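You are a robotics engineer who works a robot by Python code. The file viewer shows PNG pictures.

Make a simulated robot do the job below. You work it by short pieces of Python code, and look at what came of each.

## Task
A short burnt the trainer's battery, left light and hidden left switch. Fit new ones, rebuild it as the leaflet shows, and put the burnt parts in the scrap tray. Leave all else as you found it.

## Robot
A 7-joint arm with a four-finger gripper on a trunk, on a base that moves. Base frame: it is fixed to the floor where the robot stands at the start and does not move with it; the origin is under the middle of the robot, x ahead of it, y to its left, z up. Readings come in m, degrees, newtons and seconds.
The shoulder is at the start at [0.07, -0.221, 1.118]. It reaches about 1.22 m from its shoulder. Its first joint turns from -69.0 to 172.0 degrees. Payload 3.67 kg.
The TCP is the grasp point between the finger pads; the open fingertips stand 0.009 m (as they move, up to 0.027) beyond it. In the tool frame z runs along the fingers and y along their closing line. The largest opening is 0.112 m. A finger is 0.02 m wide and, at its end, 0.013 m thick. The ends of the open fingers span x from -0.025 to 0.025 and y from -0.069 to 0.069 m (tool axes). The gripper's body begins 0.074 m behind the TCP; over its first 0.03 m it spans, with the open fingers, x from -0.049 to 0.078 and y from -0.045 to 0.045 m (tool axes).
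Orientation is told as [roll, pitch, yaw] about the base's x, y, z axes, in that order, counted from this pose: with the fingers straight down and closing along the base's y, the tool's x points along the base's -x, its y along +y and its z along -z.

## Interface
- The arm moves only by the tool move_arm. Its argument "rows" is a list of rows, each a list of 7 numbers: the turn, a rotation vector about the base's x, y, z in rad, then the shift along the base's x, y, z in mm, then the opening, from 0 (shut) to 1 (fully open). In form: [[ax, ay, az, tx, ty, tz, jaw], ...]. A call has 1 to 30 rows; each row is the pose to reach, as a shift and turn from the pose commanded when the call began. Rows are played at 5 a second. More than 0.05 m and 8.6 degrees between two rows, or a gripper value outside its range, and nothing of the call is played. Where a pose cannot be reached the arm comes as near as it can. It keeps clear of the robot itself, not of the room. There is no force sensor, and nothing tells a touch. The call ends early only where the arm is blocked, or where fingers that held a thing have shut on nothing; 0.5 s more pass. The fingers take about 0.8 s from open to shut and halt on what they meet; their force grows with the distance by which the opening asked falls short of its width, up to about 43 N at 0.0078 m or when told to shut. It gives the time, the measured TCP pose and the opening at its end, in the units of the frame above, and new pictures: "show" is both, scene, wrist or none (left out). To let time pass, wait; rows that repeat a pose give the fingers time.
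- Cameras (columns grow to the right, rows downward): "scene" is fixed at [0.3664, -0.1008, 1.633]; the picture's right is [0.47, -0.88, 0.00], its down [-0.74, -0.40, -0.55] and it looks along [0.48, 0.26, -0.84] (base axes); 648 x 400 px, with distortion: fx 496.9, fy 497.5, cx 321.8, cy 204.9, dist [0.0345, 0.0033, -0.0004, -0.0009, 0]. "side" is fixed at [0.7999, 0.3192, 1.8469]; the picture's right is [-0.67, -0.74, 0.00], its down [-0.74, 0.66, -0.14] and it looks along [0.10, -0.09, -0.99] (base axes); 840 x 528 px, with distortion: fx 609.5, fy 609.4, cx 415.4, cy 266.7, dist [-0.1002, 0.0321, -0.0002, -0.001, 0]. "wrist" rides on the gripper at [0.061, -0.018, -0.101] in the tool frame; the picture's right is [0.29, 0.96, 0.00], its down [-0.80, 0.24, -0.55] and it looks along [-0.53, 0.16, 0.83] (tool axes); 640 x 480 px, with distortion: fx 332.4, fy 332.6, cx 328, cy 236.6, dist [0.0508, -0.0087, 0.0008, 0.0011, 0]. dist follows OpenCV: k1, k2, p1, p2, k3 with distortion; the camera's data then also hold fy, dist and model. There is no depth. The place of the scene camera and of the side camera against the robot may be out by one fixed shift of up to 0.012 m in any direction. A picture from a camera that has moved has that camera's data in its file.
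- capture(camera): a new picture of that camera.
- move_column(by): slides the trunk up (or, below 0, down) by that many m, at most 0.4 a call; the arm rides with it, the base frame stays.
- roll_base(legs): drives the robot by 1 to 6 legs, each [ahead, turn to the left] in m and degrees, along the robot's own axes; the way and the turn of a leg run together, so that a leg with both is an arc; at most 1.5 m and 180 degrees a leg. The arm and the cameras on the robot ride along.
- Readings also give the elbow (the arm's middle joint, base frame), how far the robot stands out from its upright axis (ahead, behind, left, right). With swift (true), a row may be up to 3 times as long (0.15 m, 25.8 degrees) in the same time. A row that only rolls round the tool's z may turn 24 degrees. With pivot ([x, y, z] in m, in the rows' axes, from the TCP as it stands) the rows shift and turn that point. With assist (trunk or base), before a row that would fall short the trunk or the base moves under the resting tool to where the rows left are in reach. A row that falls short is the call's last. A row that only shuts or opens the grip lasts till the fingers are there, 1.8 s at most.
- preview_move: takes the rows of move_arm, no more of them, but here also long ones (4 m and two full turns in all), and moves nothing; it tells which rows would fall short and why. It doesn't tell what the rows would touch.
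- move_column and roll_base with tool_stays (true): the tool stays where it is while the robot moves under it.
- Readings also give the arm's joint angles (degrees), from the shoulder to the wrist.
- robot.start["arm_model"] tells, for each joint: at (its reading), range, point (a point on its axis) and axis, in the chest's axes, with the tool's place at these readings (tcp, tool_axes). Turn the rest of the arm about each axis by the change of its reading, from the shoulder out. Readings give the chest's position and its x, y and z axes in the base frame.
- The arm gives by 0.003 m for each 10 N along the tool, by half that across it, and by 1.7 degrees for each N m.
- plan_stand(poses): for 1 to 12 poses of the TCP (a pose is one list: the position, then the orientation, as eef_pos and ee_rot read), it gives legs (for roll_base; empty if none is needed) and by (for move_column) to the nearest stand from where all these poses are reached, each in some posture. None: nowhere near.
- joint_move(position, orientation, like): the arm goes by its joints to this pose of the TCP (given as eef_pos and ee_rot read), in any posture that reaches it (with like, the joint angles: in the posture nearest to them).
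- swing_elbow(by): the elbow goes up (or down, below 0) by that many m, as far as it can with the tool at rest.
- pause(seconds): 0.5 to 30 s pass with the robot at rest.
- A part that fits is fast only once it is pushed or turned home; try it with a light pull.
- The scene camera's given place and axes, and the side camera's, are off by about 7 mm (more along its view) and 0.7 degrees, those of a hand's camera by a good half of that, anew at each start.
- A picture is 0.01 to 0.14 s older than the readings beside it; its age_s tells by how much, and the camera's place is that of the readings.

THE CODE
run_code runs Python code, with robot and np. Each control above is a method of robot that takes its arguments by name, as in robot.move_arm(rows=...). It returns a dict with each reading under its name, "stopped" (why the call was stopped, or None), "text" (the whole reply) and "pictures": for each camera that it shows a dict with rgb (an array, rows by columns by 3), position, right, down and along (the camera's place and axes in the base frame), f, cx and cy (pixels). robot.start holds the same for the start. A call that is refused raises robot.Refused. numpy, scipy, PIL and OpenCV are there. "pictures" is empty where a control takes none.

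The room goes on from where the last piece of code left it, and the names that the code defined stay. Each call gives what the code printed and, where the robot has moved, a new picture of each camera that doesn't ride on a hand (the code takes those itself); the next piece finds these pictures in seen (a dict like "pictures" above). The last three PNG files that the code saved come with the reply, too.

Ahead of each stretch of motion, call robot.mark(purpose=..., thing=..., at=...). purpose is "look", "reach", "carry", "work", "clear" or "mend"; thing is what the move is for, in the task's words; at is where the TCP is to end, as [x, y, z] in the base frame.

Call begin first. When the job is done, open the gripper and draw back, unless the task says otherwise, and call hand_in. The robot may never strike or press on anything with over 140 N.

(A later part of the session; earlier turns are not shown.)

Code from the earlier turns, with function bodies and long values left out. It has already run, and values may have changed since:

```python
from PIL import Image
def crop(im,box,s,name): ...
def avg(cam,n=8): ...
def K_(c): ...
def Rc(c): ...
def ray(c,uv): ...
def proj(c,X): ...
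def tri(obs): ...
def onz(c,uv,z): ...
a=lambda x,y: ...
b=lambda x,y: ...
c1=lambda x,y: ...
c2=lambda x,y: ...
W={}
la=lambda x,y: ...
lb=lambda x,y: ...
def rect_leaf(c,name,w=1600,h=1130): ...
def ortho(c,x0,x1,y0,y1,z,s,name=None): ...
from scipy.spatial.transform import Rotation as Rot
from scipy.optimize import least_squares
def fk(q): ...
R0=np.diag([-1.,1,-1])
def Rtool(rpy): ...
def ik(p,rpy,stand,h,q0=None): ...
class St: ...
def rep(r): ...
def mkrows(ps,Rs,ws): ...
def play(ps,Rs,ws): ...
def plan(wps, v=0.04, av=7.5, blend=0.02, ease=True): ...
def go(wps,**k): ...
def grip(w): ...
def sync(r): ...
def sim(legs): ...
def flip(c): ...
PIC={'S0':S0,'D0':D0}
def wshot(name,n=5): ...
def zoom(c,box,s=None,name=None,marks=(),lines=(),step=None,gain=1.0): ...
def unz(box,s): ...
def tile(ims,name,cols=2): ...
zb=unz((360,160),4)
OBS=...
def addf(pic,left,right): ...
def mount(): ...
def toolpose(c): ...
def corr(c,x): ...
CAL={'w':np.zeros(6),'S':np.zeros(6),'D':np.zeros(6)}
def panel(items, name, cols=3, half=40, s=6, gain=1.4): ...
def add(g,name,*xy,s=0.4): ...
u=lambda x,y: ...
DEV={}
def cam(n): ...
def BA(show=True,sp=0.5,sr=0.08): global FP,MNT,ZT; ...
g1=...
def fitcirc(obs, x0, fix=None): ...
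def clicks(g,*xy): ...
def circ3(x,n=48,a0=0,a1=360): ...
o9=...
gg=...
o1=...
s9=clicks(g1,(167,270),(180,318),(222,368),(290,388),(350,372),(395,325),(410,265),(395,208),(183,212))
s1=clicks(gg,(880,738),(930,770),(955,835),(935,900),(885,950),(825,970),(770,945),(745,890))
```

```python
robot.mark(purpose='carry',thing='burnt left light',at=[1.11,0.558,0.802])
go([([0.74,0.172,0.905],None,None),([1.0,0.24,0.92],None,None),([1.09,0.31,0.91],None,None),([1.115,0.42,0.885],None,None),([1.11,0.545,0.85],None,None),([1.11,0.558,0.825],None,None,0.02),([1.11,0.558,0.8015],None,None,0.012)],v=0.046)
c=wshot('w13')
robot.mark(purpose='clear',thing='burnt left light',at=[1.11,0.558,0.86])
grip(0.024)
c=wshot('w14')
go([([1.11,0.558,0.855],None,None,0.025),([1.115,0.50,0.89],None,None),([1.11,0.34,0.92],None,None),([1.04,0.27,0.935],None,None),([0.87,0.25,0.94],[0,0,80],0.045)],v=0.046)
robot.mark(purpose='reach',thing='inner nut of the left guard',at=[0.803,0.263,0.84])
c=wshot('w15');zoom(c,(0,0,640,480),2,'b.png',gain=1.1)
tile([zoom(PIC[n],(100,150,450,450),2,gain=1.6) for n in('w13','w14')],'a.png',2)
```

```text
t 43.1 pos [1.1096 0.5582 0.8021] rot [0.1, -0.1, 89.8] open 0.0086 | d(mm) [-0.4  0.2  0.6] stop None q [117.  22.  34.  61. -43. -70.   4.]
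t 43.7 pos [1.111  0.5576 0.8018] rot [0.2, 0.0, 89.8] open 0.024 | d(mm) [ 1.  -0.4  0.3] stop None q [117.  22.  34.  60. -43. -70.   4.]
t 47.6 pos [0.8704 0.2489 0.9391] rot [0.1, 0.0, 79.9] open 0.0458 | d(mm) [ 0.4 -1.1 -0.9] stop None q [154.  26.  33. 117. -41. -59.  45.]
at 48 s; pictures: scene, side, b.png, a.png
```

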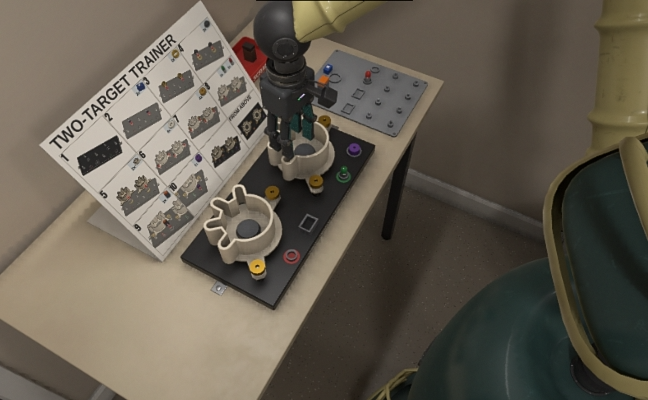

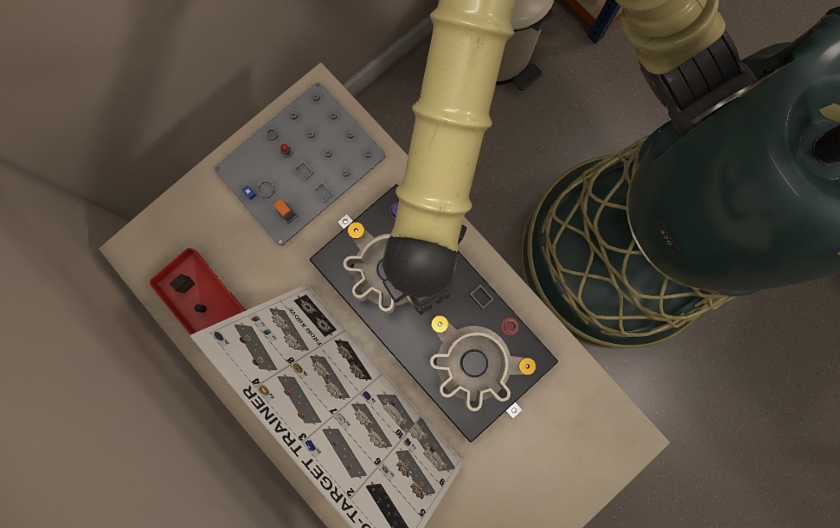

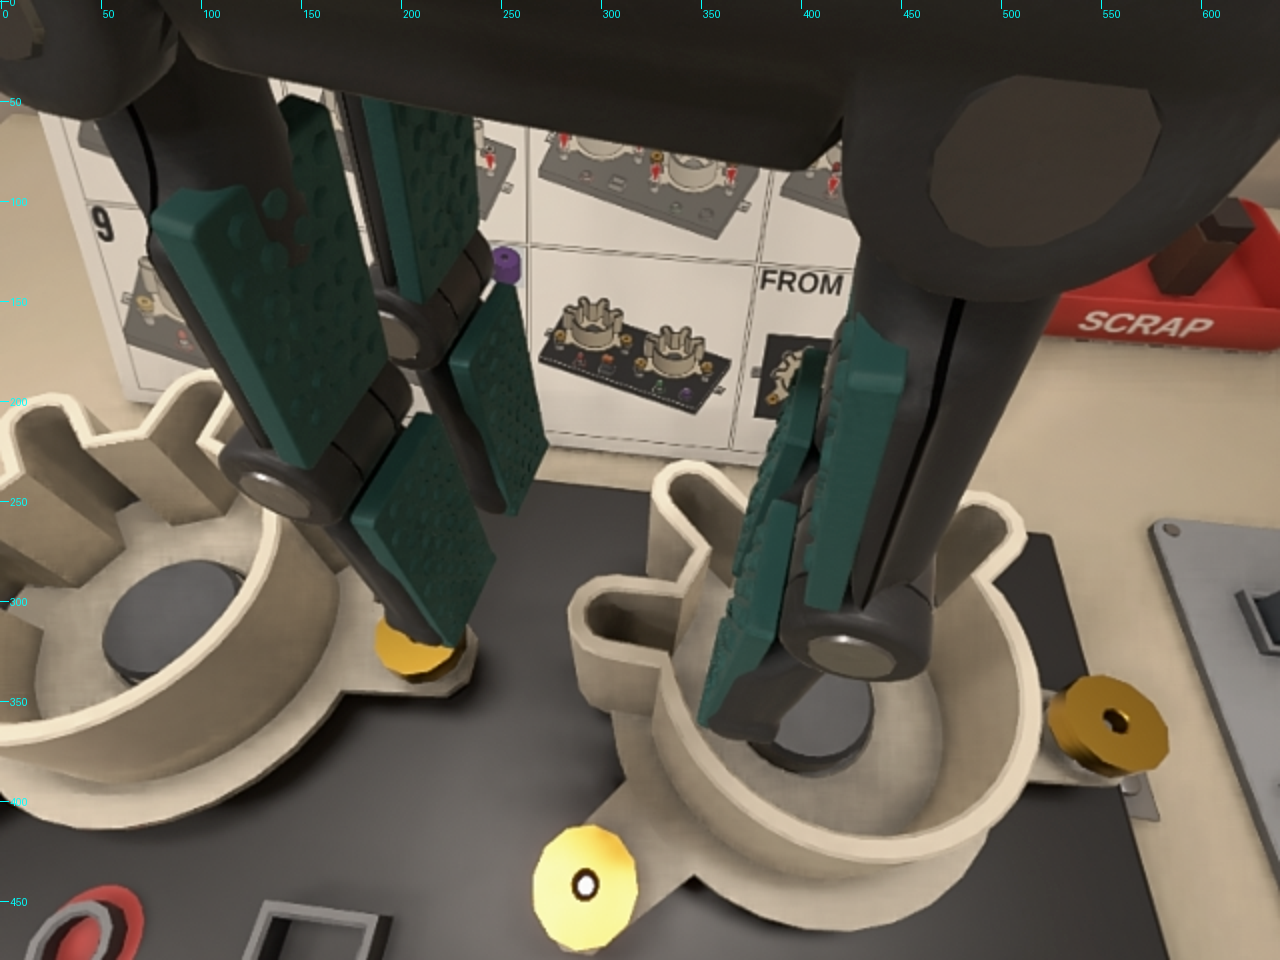

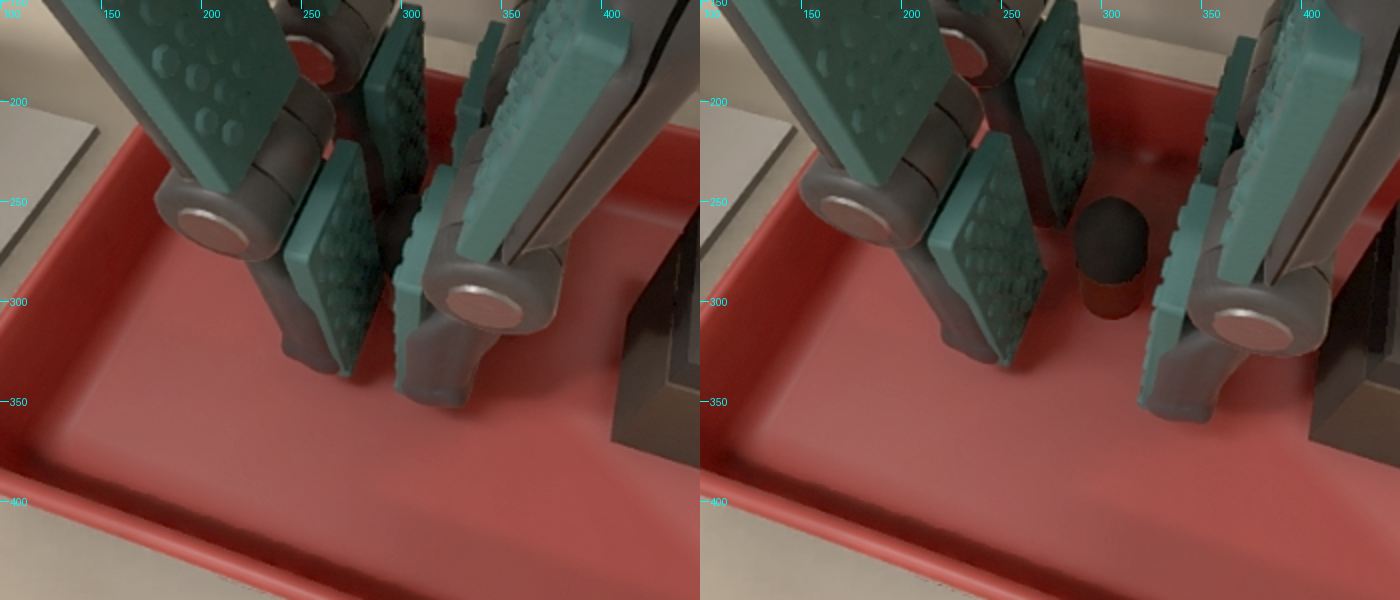

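```python
zoom(PIC['w15'],(230,55,430,215),7,'a.png')
g1=panel([('w3',(125,195)),('w3',(305,140)),('w5',(115,243)),('w9',(500,218)),('w15',(292,440)),('w15',(556,362))],'b.png',half=48,s=6,gain=1.3)
Image.fromarray(ortho(cam('D0'),0.62,0.90,0.17,0.36,0.862,5000)).save('c.png')
```

```text
at 48 s; pictures: a.png, b.png, c.png
```

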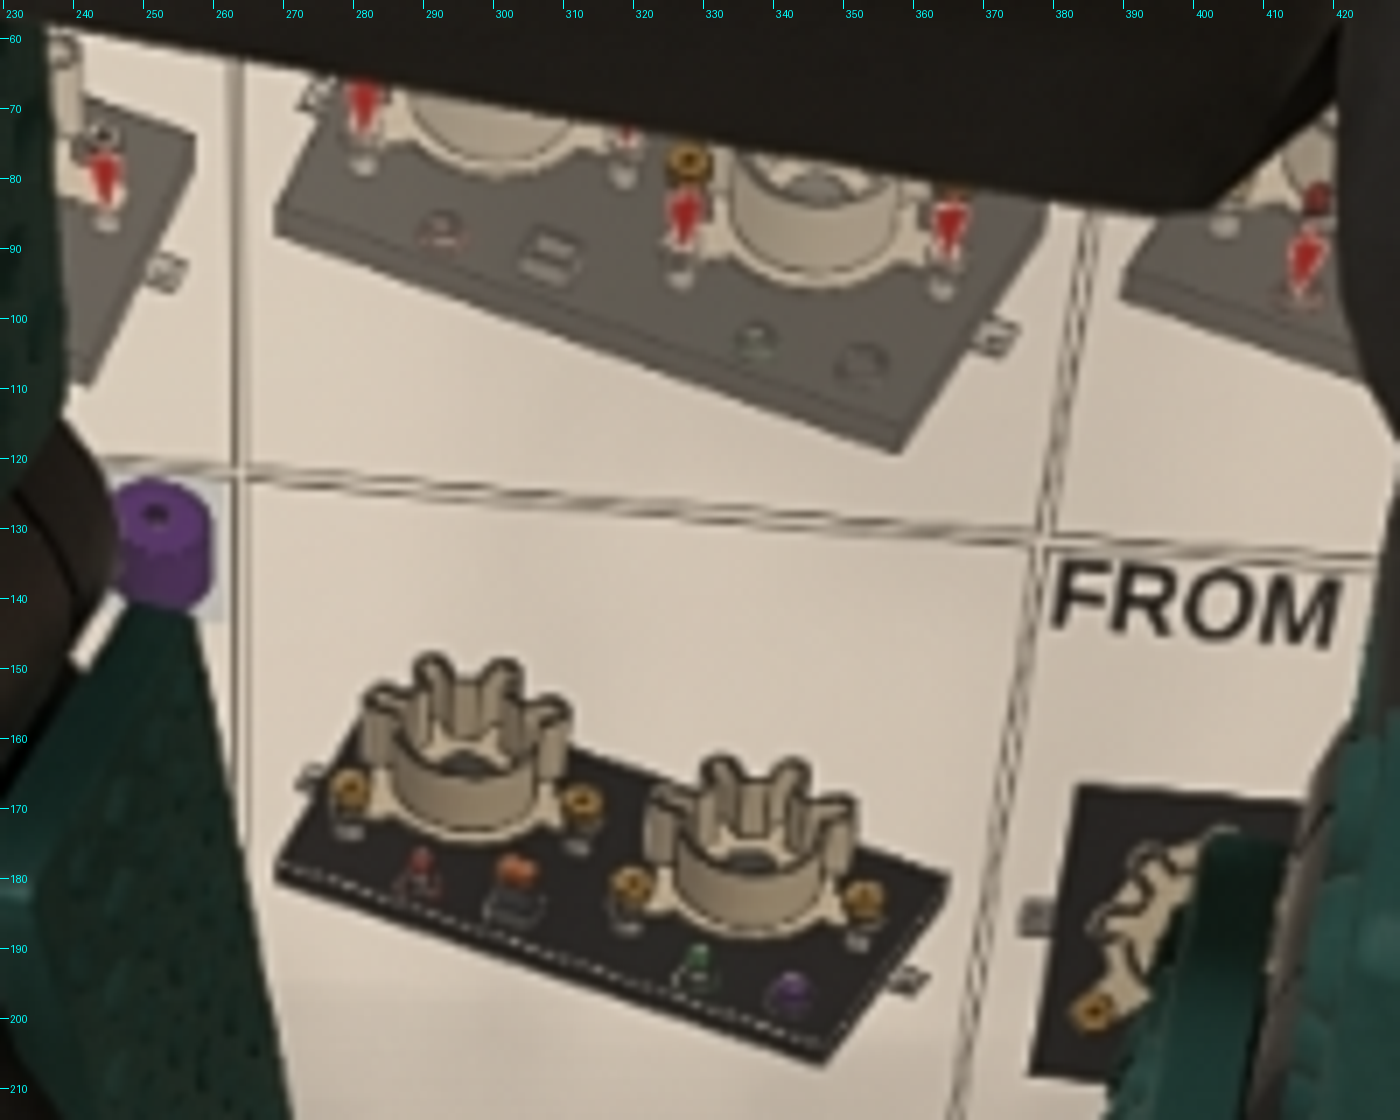

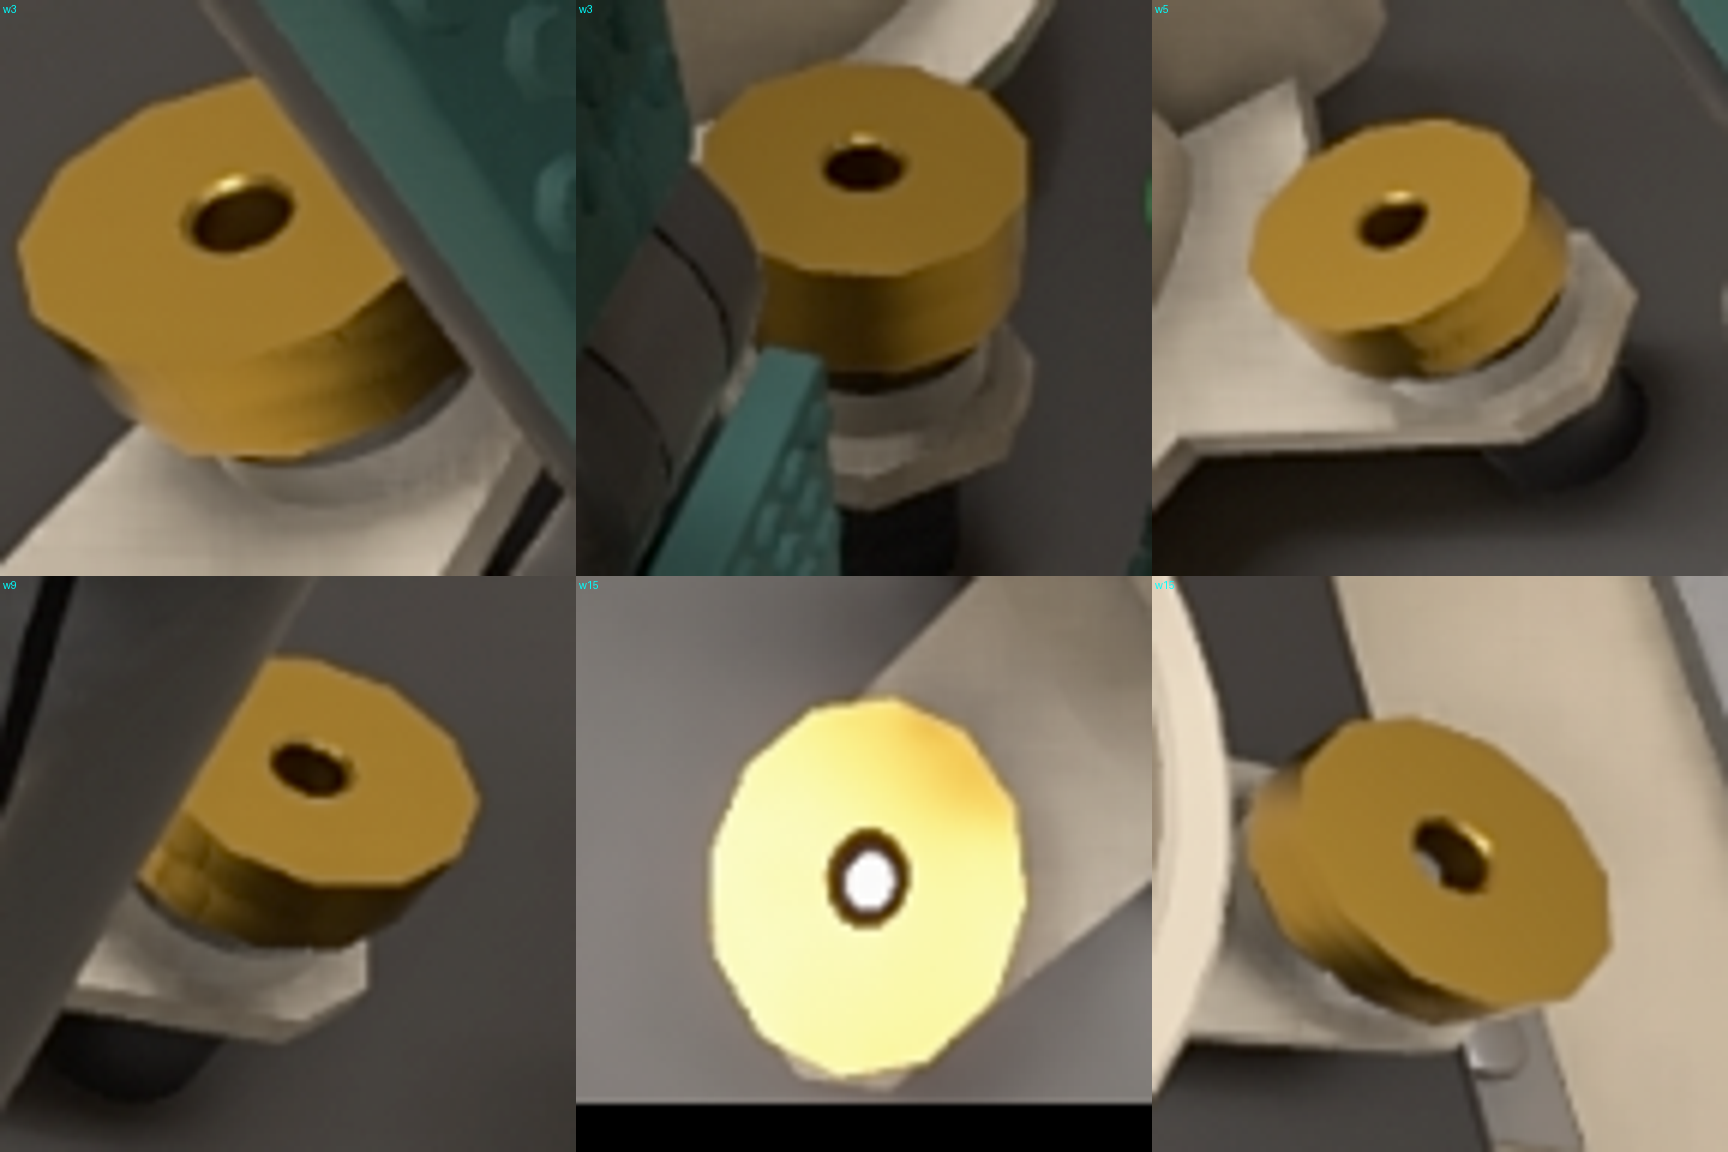

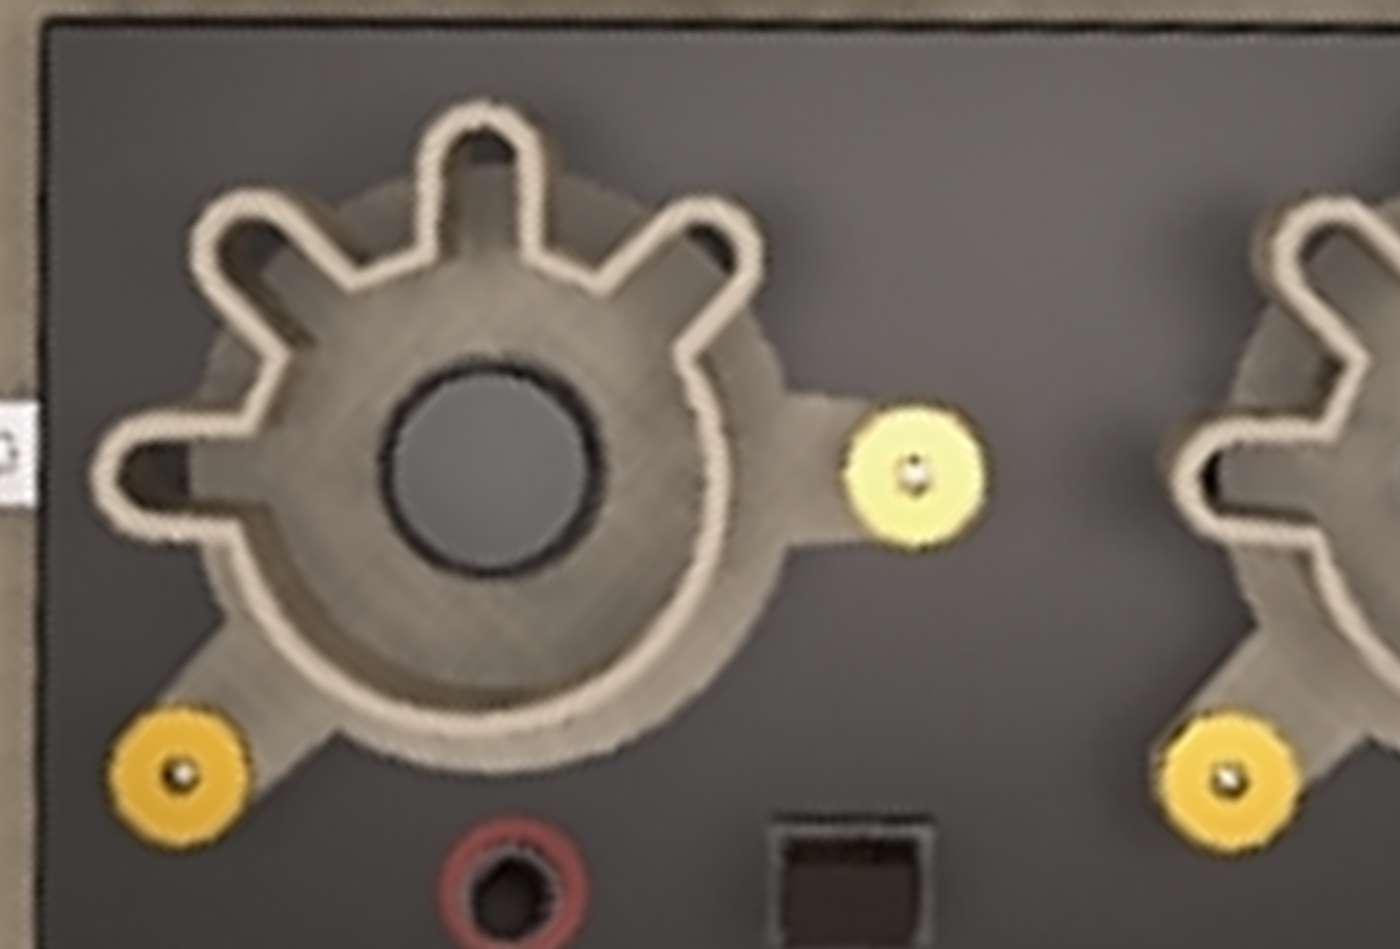

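```python
add(g1,'nutR1',(868,878));add(g1,'nutR2',(1453,854))
BA(show=['nutL1','nutL2','nutR1','nutR2','peg1','peg2'],sp=0.6,sr=0.1)
def fitconc(sets,z0,r0,fixr=None):
    # circles of one height and radius round known centres
    R=[(W[n][:2] if isinstance(n,str) else np.array(n),ray(c,uv)) for n,ob in sets for c,uv in ob]
    def f(x):
        r=fixr*1000 if fixr else x[1]
        return [np.linalg.norm((o+d*(x[0]/1000-o[2])/d[2])[:2]-cc)*1000-r for cc,(o,d) in R]
    s=least_squares(f,[z0*1000,r0*1000]);return s.x.round(1),np.std(s.fun).round(2)
print('nut top',fitconc([('nutR1',clicks(g1,(1028,150),(1027,205),(985,250),(910,277),(828,272),(925,66),(990,95),(850,62),(1027,895),(708,890),(890,695),(845,1078))),('nutR2',clicks(g1,(1249,268),(1530,170),(1445,120),(1325,333)))],0.833,0.014))
print('nut bot',fitconc([('nutR1',clicks(g1,(1018,300),(975,350),(905,376),(830,370))),('nutL2',clicks(g1,(185,455),(290,456),(390,425),(130,415),(255,943),(345,948),(410,910))),('nutR2',clicks(g1,(1567,250),(1550,310),(1490,360),(1420,379),(1365,374)))],0.821,0.014))
print('washer top',fitconc([('nutR1',clicks(g1,(880,394),(930,384),(970,360),(835,391))),('nutL2',clicks(g1,(260,463),(340,458),(410,430),(460,392),(170,922),(230,948))),('nutR2',clicks(g1,(1555,310),(1520,347),(1480,368)))],0.816,0.012))
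print('washer bot',fitconc([('nutR1',clicks(g1,(880,437),(930,427),(972,398),(835,434))),('nutL2',clicks(g1,(270,497),(340,503),(420,478),(485,430),(170,965),(240,980))),('nutR2',clicks(g1,(1580,310),(1545,368),(1480,396),(1430,398)))],0.812,0.012))
zz=unz((0,0),2)
ob=[(cam('w15'),zz(*p)) for p in [(660,680),(690,770),(760,832),(890,863),(990,825),(1038,740),(1030,650)]]+[(cam('w0'),zb(*p)) for p in [(600,523),(720,531),(830,495),(890,400),(870,290)]]+[(cam('w2'),zz(*p)) for p in [(520,246),(600,220),(640,165)]]
print('right wall top outer',fitcirc(ob,[0.93,0.262,0.862,0.05]))
ob=[(cam('w15'),zz(*p)) for p in [(700,882),(770,920),(850,931),(930,908),(980,850)]]+[(cam('w0'),zb(*p)) for p in [(620,698),(720,660),(785,585)]]+[(cam('w2'),zz(*p)) for p in [(668,275),(655,230)]]
print('right flange top',fitcirc(ob,[0.93,0.262,0.812,0.062]))
ob=[(cam('w15'),zz(*p)) for p in [(20,744),(120,715),(220,645),(270,570)]]+[(cam('w1'),zz(*p)) for p in [(50,605),(100,642),(180,653),(280,628),(340,585)]]+[(cam('w2'),zz(*p)) for p in [(120,558),(210,578),(275,650),(295,750),(275,850),(230,935)]]
print('left wall top outer',fitcirc(ob,[0.716,0.263,0.862,0.05]))
```

```text
cal {'w': array([ 1.75, -2.23,  1.46,  0.03, -0.02, -0.3 ]), 'S': array([-14.66,  -4.54,  -3.83,  -0.14,  -0.01,  -0.01]), 'D': array([ -4.36,   2.66, -16.57,  -0.16,   0.19,  -0.03])} sd [0.28 0.3  0.2  0.11 0.11 0.07] fing [24.82  5.05  0.08] {0.0597: 16.4, 0.0508: 17.1, 0.0415: 17.8, 0.1121: 0.7} cost 33.6 205
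{'fw0': 0.8, 'fw1': 0.8, 'fw2': 0.8, 'fws': 0.8}
w0 dev world [-0.  -0.3  0.3] [ 0.02 -0.04  0.01]
w1 dev world [ 0.5 -0.3  0.7] [ 0.02 -0.06  0.03]
w15 dev world [-0.5 -0.  -0.4] [-0.02  0.08  0.01]
w2 dev world [ 0.   0.8 -0.4] [0.04 0.02 0.03]
w3 dev world [0.8 0.  0.4] [ 0.   -0.06 -0.02]
w4 dev world [ 0.1 -0.1 -0.2] [ 0.    0.03 -0.04]
w5 dev world [-0.2 -0.1 -0.2] [-0.02  0.01 -0.  ]
w8 dev world [ 0.1 -0.2  0.2] [-0.   -0.03  0.01]
w9 dev world [-0.9  0.  -0.3] [-0.01  0.06  0.06]
nutL1 [0.6524 0.2015 0.8336] [0.6 0.5 0.5]
nutL2 [0.8032 0.263  0.8336] [0.4 0.5 0.5]
nutR1 [0.8678 0.2004 0.8337] [0.4 0.4 0.5]
nutR2 [1.0187 0.2621 0.8337] [0.5 0.5 0.5]
peg1 [1.1253 0.1461 0.787 ] [0.6 0.6 0.8]
peg2 [1.1255 0.2011 0.787 ] [0.6 0.6 0.8]
nut top (array([833.4,  14.2]), np.float64(0.22))
nut bot (array([823.3,  13.8]), np.float64(0.34))
washer top (array([819.2,  11.3]), np.float64(0.22))
washer bot (array([813.6,  10.7]), np.float64(0.29))
right wall top outer (array([0.9286, 0.2632, 0.8646, 0.0526]), 0.96)
right flange top (array([0.93  , 0.2618, 0.8151, 0.0633]), 0.46)
left wall top outer (array([0.7156, 0.2632, 0.864 , 0.0507]), 0.57)
at 48 s; pictures: none, as the robot has not moved
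```

```python
robot.mark(purpose='reach',thing='inner nut of the left guard',at=[0.8032,0.263,0.841])
go([([0.808,0.263,0.905],[0,0,0],0.042),([0.8032,0.263,0.872],[0,0,-15],0.042,0.02)],av=8)
c=wshot('w16')
def ov(n,circs,box=None,s=None,name='a.png',gain=1.3,marks=()):
    c=cam(n);L=[proj(c,circ3(x)) for x in circs]
    if box is None:
        m=np.concatenate(L).mean(0);box=(m[0]-90,m[1]-90,m[0]+90,m[1]+90)
    return zoom(PIC[n],box,s,name,lines=L,gain=gain,marks=[proj(c,m) for m in marks])
ov('w16',[[*W['nutL2'],0.0142],[*W['nutL2'],0.0035]])
zoom(c,(0,0,640,480),2,'b.png')
def tpr(n):
    tp,tR=toolpose(corr(PIC[n],DEV.get(n,np.zeros(6))));print(n,'camtool',tp,'read',PIC[n]['tp'],'cmd',PIC[n]['cmd'][0],Rot.from_matrix(tR@R0).as_euler('xyz',degrees=True).round(2));return tp,tR
tpr('w16');
```

```text
t 50.8 pos [0.8034 0.2624 0.8718] rot [0.0, -0.1, -15.2] open 0.0429 | d(mm) [ 0.2 -0.6 -0.2] stop None q [158.  -1.  19. 118.  -9. -41. 117.]
w16 camtool [0.8029 0.2645 0.8725] read [0.8034 0.2624 0.8718] cmd [0.8032 0.263  0.872 ] [ -0.07  -0.22 -15.13]
at 51 s; pictures: scene, side, a.png, b.png
```

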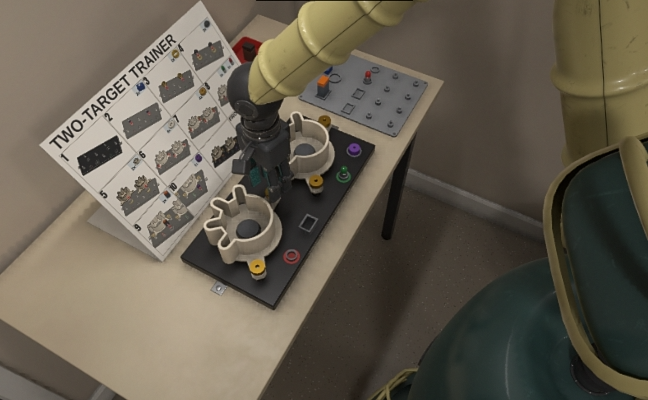

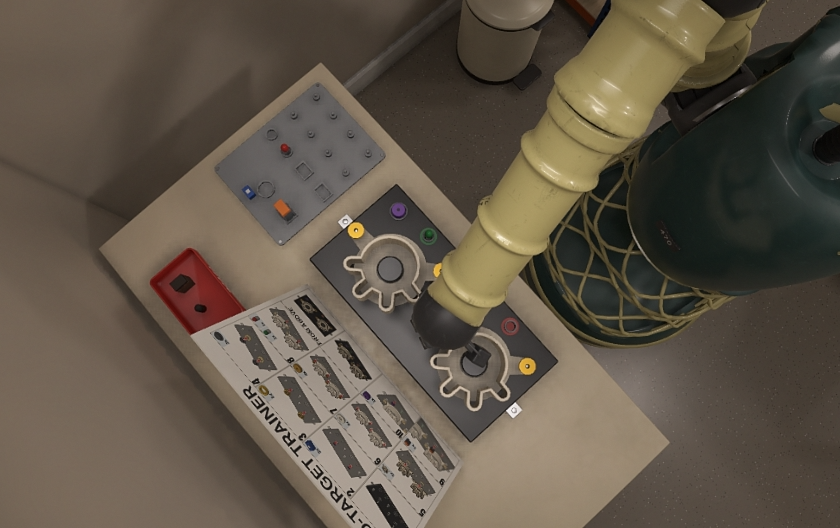

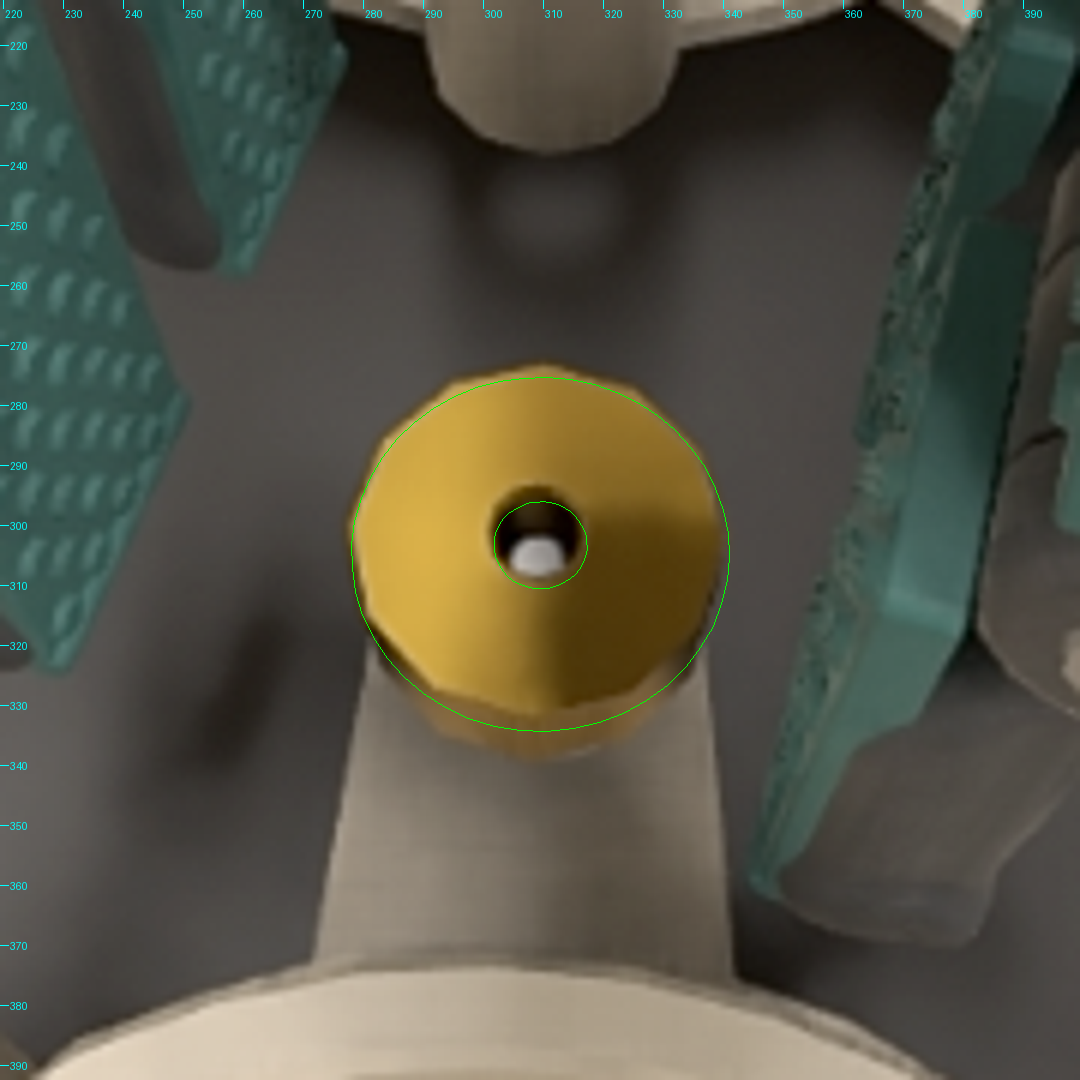

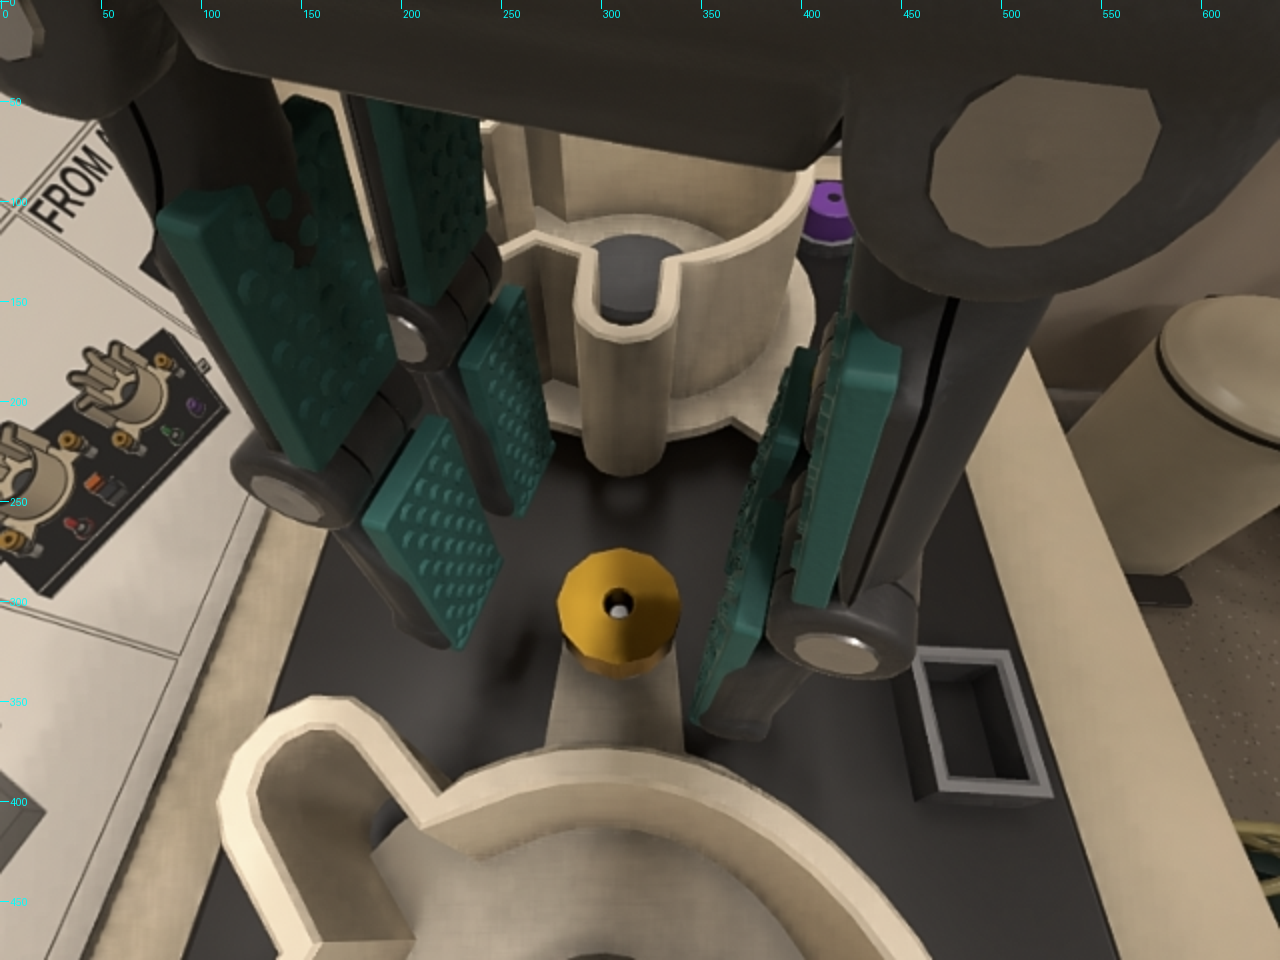

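```python
def ccam(n):
    # camera placed by the commanded position and the mean measured attitude
    c=PIC[n];_,tR=toolpose(c);tR=Rot.from_matrix(np.array([tR,c['tR']])).mean().as_matrix()
    d=dict(c);d['position']=c['cmd'][0]+tR@MNT[0];d['right'],d['down'],d['along']=(tR@MNT[1]).T
    return corr(d,CAL['w'])
def tcam(n):
    # camera in the tool frame
    d=dict(PIC[n]);d['position']=MNT[0];d['right'],d['down'],d['along']=MNT[1].T;return corr(d,CAL['w'])
m=np.concatenate([proj(cam('w16'),circ3(x)) for x in [[*W['nutL2'],0.0142],[*W['nutL2'],0.0035]]]).mean(0);bx=(round(m[0]-90),round(m[1]-90));z6=unz(bx,6)
OBS.append(('w16','nutL2',z6(536,531),.4));OBS.append(('w16','purple',zz(834,197),.6));OBS.append(('w16','h_lf',zz(1054,797),.6));OBS.append(('w16','h_rf',zz(1009,650),.6));OBS.append(('w16','h_lb',zz(937,792),.6))
BA(show=['nutL1','nutL2','peg1','peg2'],sp=0.6,sr=0.1)
X=onz(ccam('w16'),z6(536,531),0.8336);print(X)
tgt=(X[:2]*2+W['nutL2'][:2])/3
go([([*tgt,0.8405],None,0.04)],v=0.015)
c=wshot('w17')
grip(0)
c=wshot('w18')
robot.mark(purpose='work',thing='inner nut of the left guard',at=[*tgt,0.87])
go([([*tgt,0.8495],None,None,0.004)])
c=wshot('w19')
tile([zoom(PIC[n],(200,180,400,400),3,gain=1.4) for n in('w17','w18','w19')],'a.png',3)
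```

```text
cal {'w': array([ 1.91, -2.25,  1.47,  0.02, -0.03, -0.29]), 'S': array([-14.56,  -4.85,  -3.89,  -0.15,  -0.01,   0.  ]), 'D': array([ -4.93,   2.34, -16.59,  -0.17,   0.22,  -0.02])} sd [0.27 0.29 0.19 0.1  0.1  0.07] fing [24.82  5.05  0.09] {0.0597: 16.4, 0.0508: 17.2, 0.0415: 17.9, 0.1121: 0.7} cost 36.7 215
{'w1': {'h_lf': array([-0.4,  0.7])}, 'fw0': 0.8, 'fw1': 0.9, 'fw2': 0.8, 'fws': 0.8}
w0 dev world [ 0.  -0.3  0.4] [ 0.02 -0.05  0.01]
w1 dev world [ 0.5 -0.2  0.8] [ 0.03 -0.07  0.03]
w15 dev world [-0.4  0.  -0.4] [-0.01  0.07  0.01]
w16 dev world [-0.3 -0.2 -0.7] [0.01 0.07 0.01]
w2 dev world [ 0.1  0.9 -0.2] [0.05 0.01 0.02]
w3 dev world [0.9 0.1 0.5] [ 0.01 -0.07 -0.01]
w4 dev world [ 0.2  0.  -0.1] [ 0.01  0.01 -0.04]
w5 dev world [-0.2 -0.1 -0.2] [-0.02  0.02 -0.  ]
w8 dev world [ 0.2 -0.2  0.2] [-0.01 -0.04  0.01]
w9 dev world [-0.9  0.  -0.2] [0.   0.05 0.05]
nutL1 [0.6525 0.2016 0.8337] [0.6 0.5 0.5]
nutL2 [0.8034 0.2631 0.8337] [0.3 0.4 0.5]
peg1 [1.1253 0.146  0.7871] [0.6 0.5 0.8]
peg2 [1.1256 0.201  0.7871] [0.6 0.6 0.8]
[0.8043 0.262  0.8336]
t 52.0 pos [0.8031 0.2632 0.8411] rot [0.0, -0.1, -15.1] open 0.0395 | d(mm) [-0.9  0.9  0.6] stop None q [155.  -2.  18. 119. -10. -37. 118.]
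t 52.5 pos [0.8037 0.2616 0.8408] rot [0.0, -0.1, -15.1] open 0.0253 | d(mm) [-0.3 -0.7  0.3] stop None q [155.  -2.  18. 119. -10. -37. 118.]
t 53.6 pos [0.8037 0.2616 0.8408] rot [0.0, -0.1, -15.1] open 0.0253 | d(mm) [-0.3 -0.7 -8.7] stop None q [155.  -2.  18. 119. -10. -37. 118.]
at 54 s; pictures: scene, side, a.png
```

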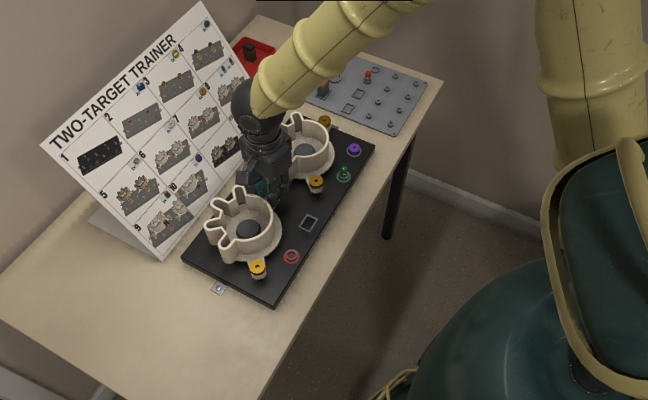

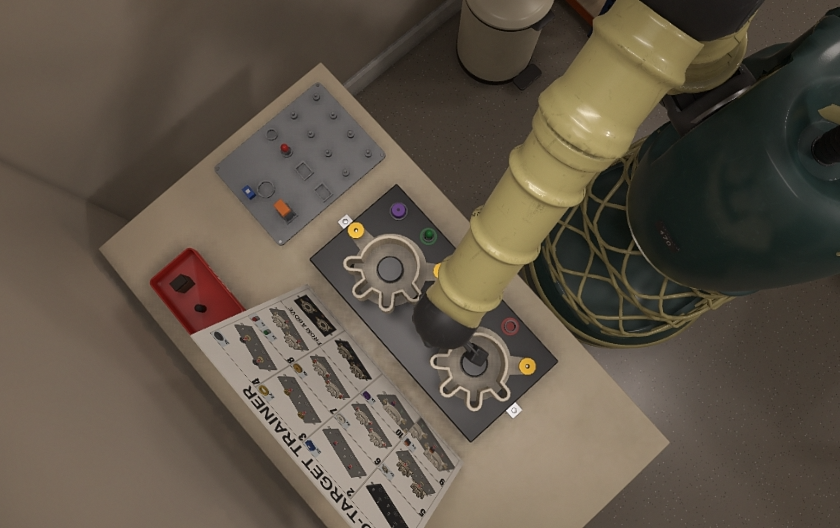

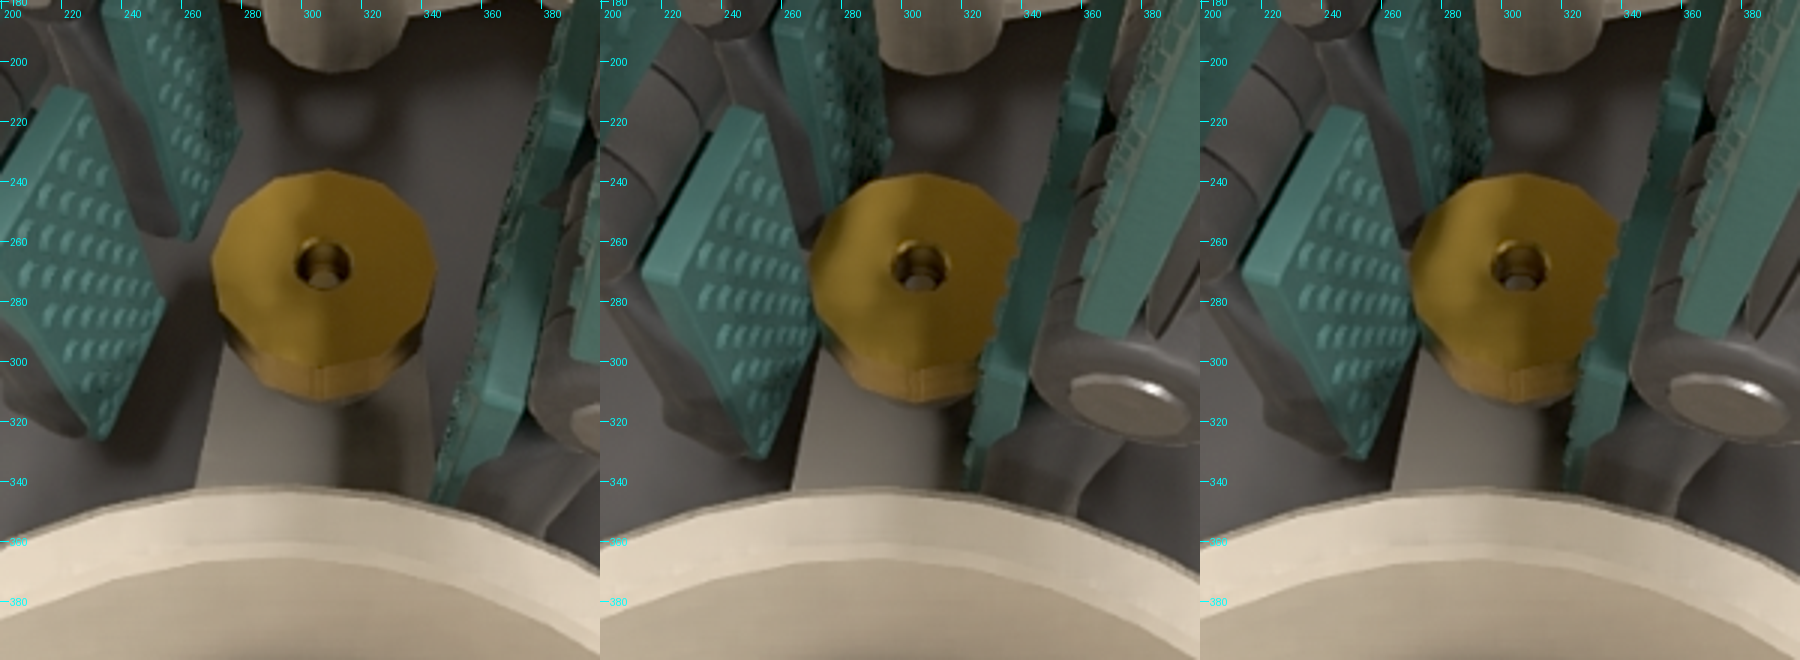

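```python
def onx(c,uv,x):
    o,d=ray(c,uv);return o+d*(x-o[0])/d[0]
t=tcam('w16')
print('knuckle right',[onx(t,zz(*p),0.025).round(4) for p in [(836,654),(918,650),(768,635),(860,680),(765,738),(808,678),(692,720)]])
print('knuckle left',[onx(t,zz(*p),0.025).round(4) for p in [(288,498),(231,465),(330,530),(395,615),(458,650)]])
robot.mark(purpose='work',thing='inner nut of the left guard',at=[*tgt,0.843])
go([([*tgt,0.843],[0,0,-11],None),([*tgt,0.843],[0,0,3],None)],av=4)
c=wshot('w20');tpr('w20')
tile([zoom(PIC[n],(200,180,400,400),4,gain=1.4) for n in('w19','w20')],'a.png',2)
zoom(c,(0,0,640,480),2,'b.png')
```

```text
knuckle right [array([ 0.025 , -0.0349, -0.0278]), array([ 0.025 , -0.0414, -0.0345]), array([ 0.025 , -0.0271, -0.0276]), array([ 0.025 , -0.0391, -0.0224]), array([ 0.025 , -0.034 ,  0.0128]), array([ 0.025 , -0.0339, -0.0182]), array([ 0.025 , -0.022 ,  0.0156])]
knuckle left [array([ 0.025 ,  0.0356, -0.0283]), array([ 0.025 ,  0.041 , -0.0334]), array([ 0.025 ,  0.0323, -0.0217]), array([0.025 , 0.0316, 0.0074]), array([0.025 , 0.0219, 0.017 ])]
t 55.0 pos [0.8037 0.2616 0.8408] rot [-0.1, -0.1, 2.4] open 0.0253 | d(mm) [-0.3 -0.7 -2.2] stop None q [154.   2.  21. 119. -17. -38. 107.]
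w20 camtool [0.8035 0.2629 0.842 ] read [0.8037 0.2616 0.8408] cmd [0.804  0.2623 0.843 ] [-0.1  -0.12  2.49]
at 55 s; pictures: scene, side, a.png, b.png
```

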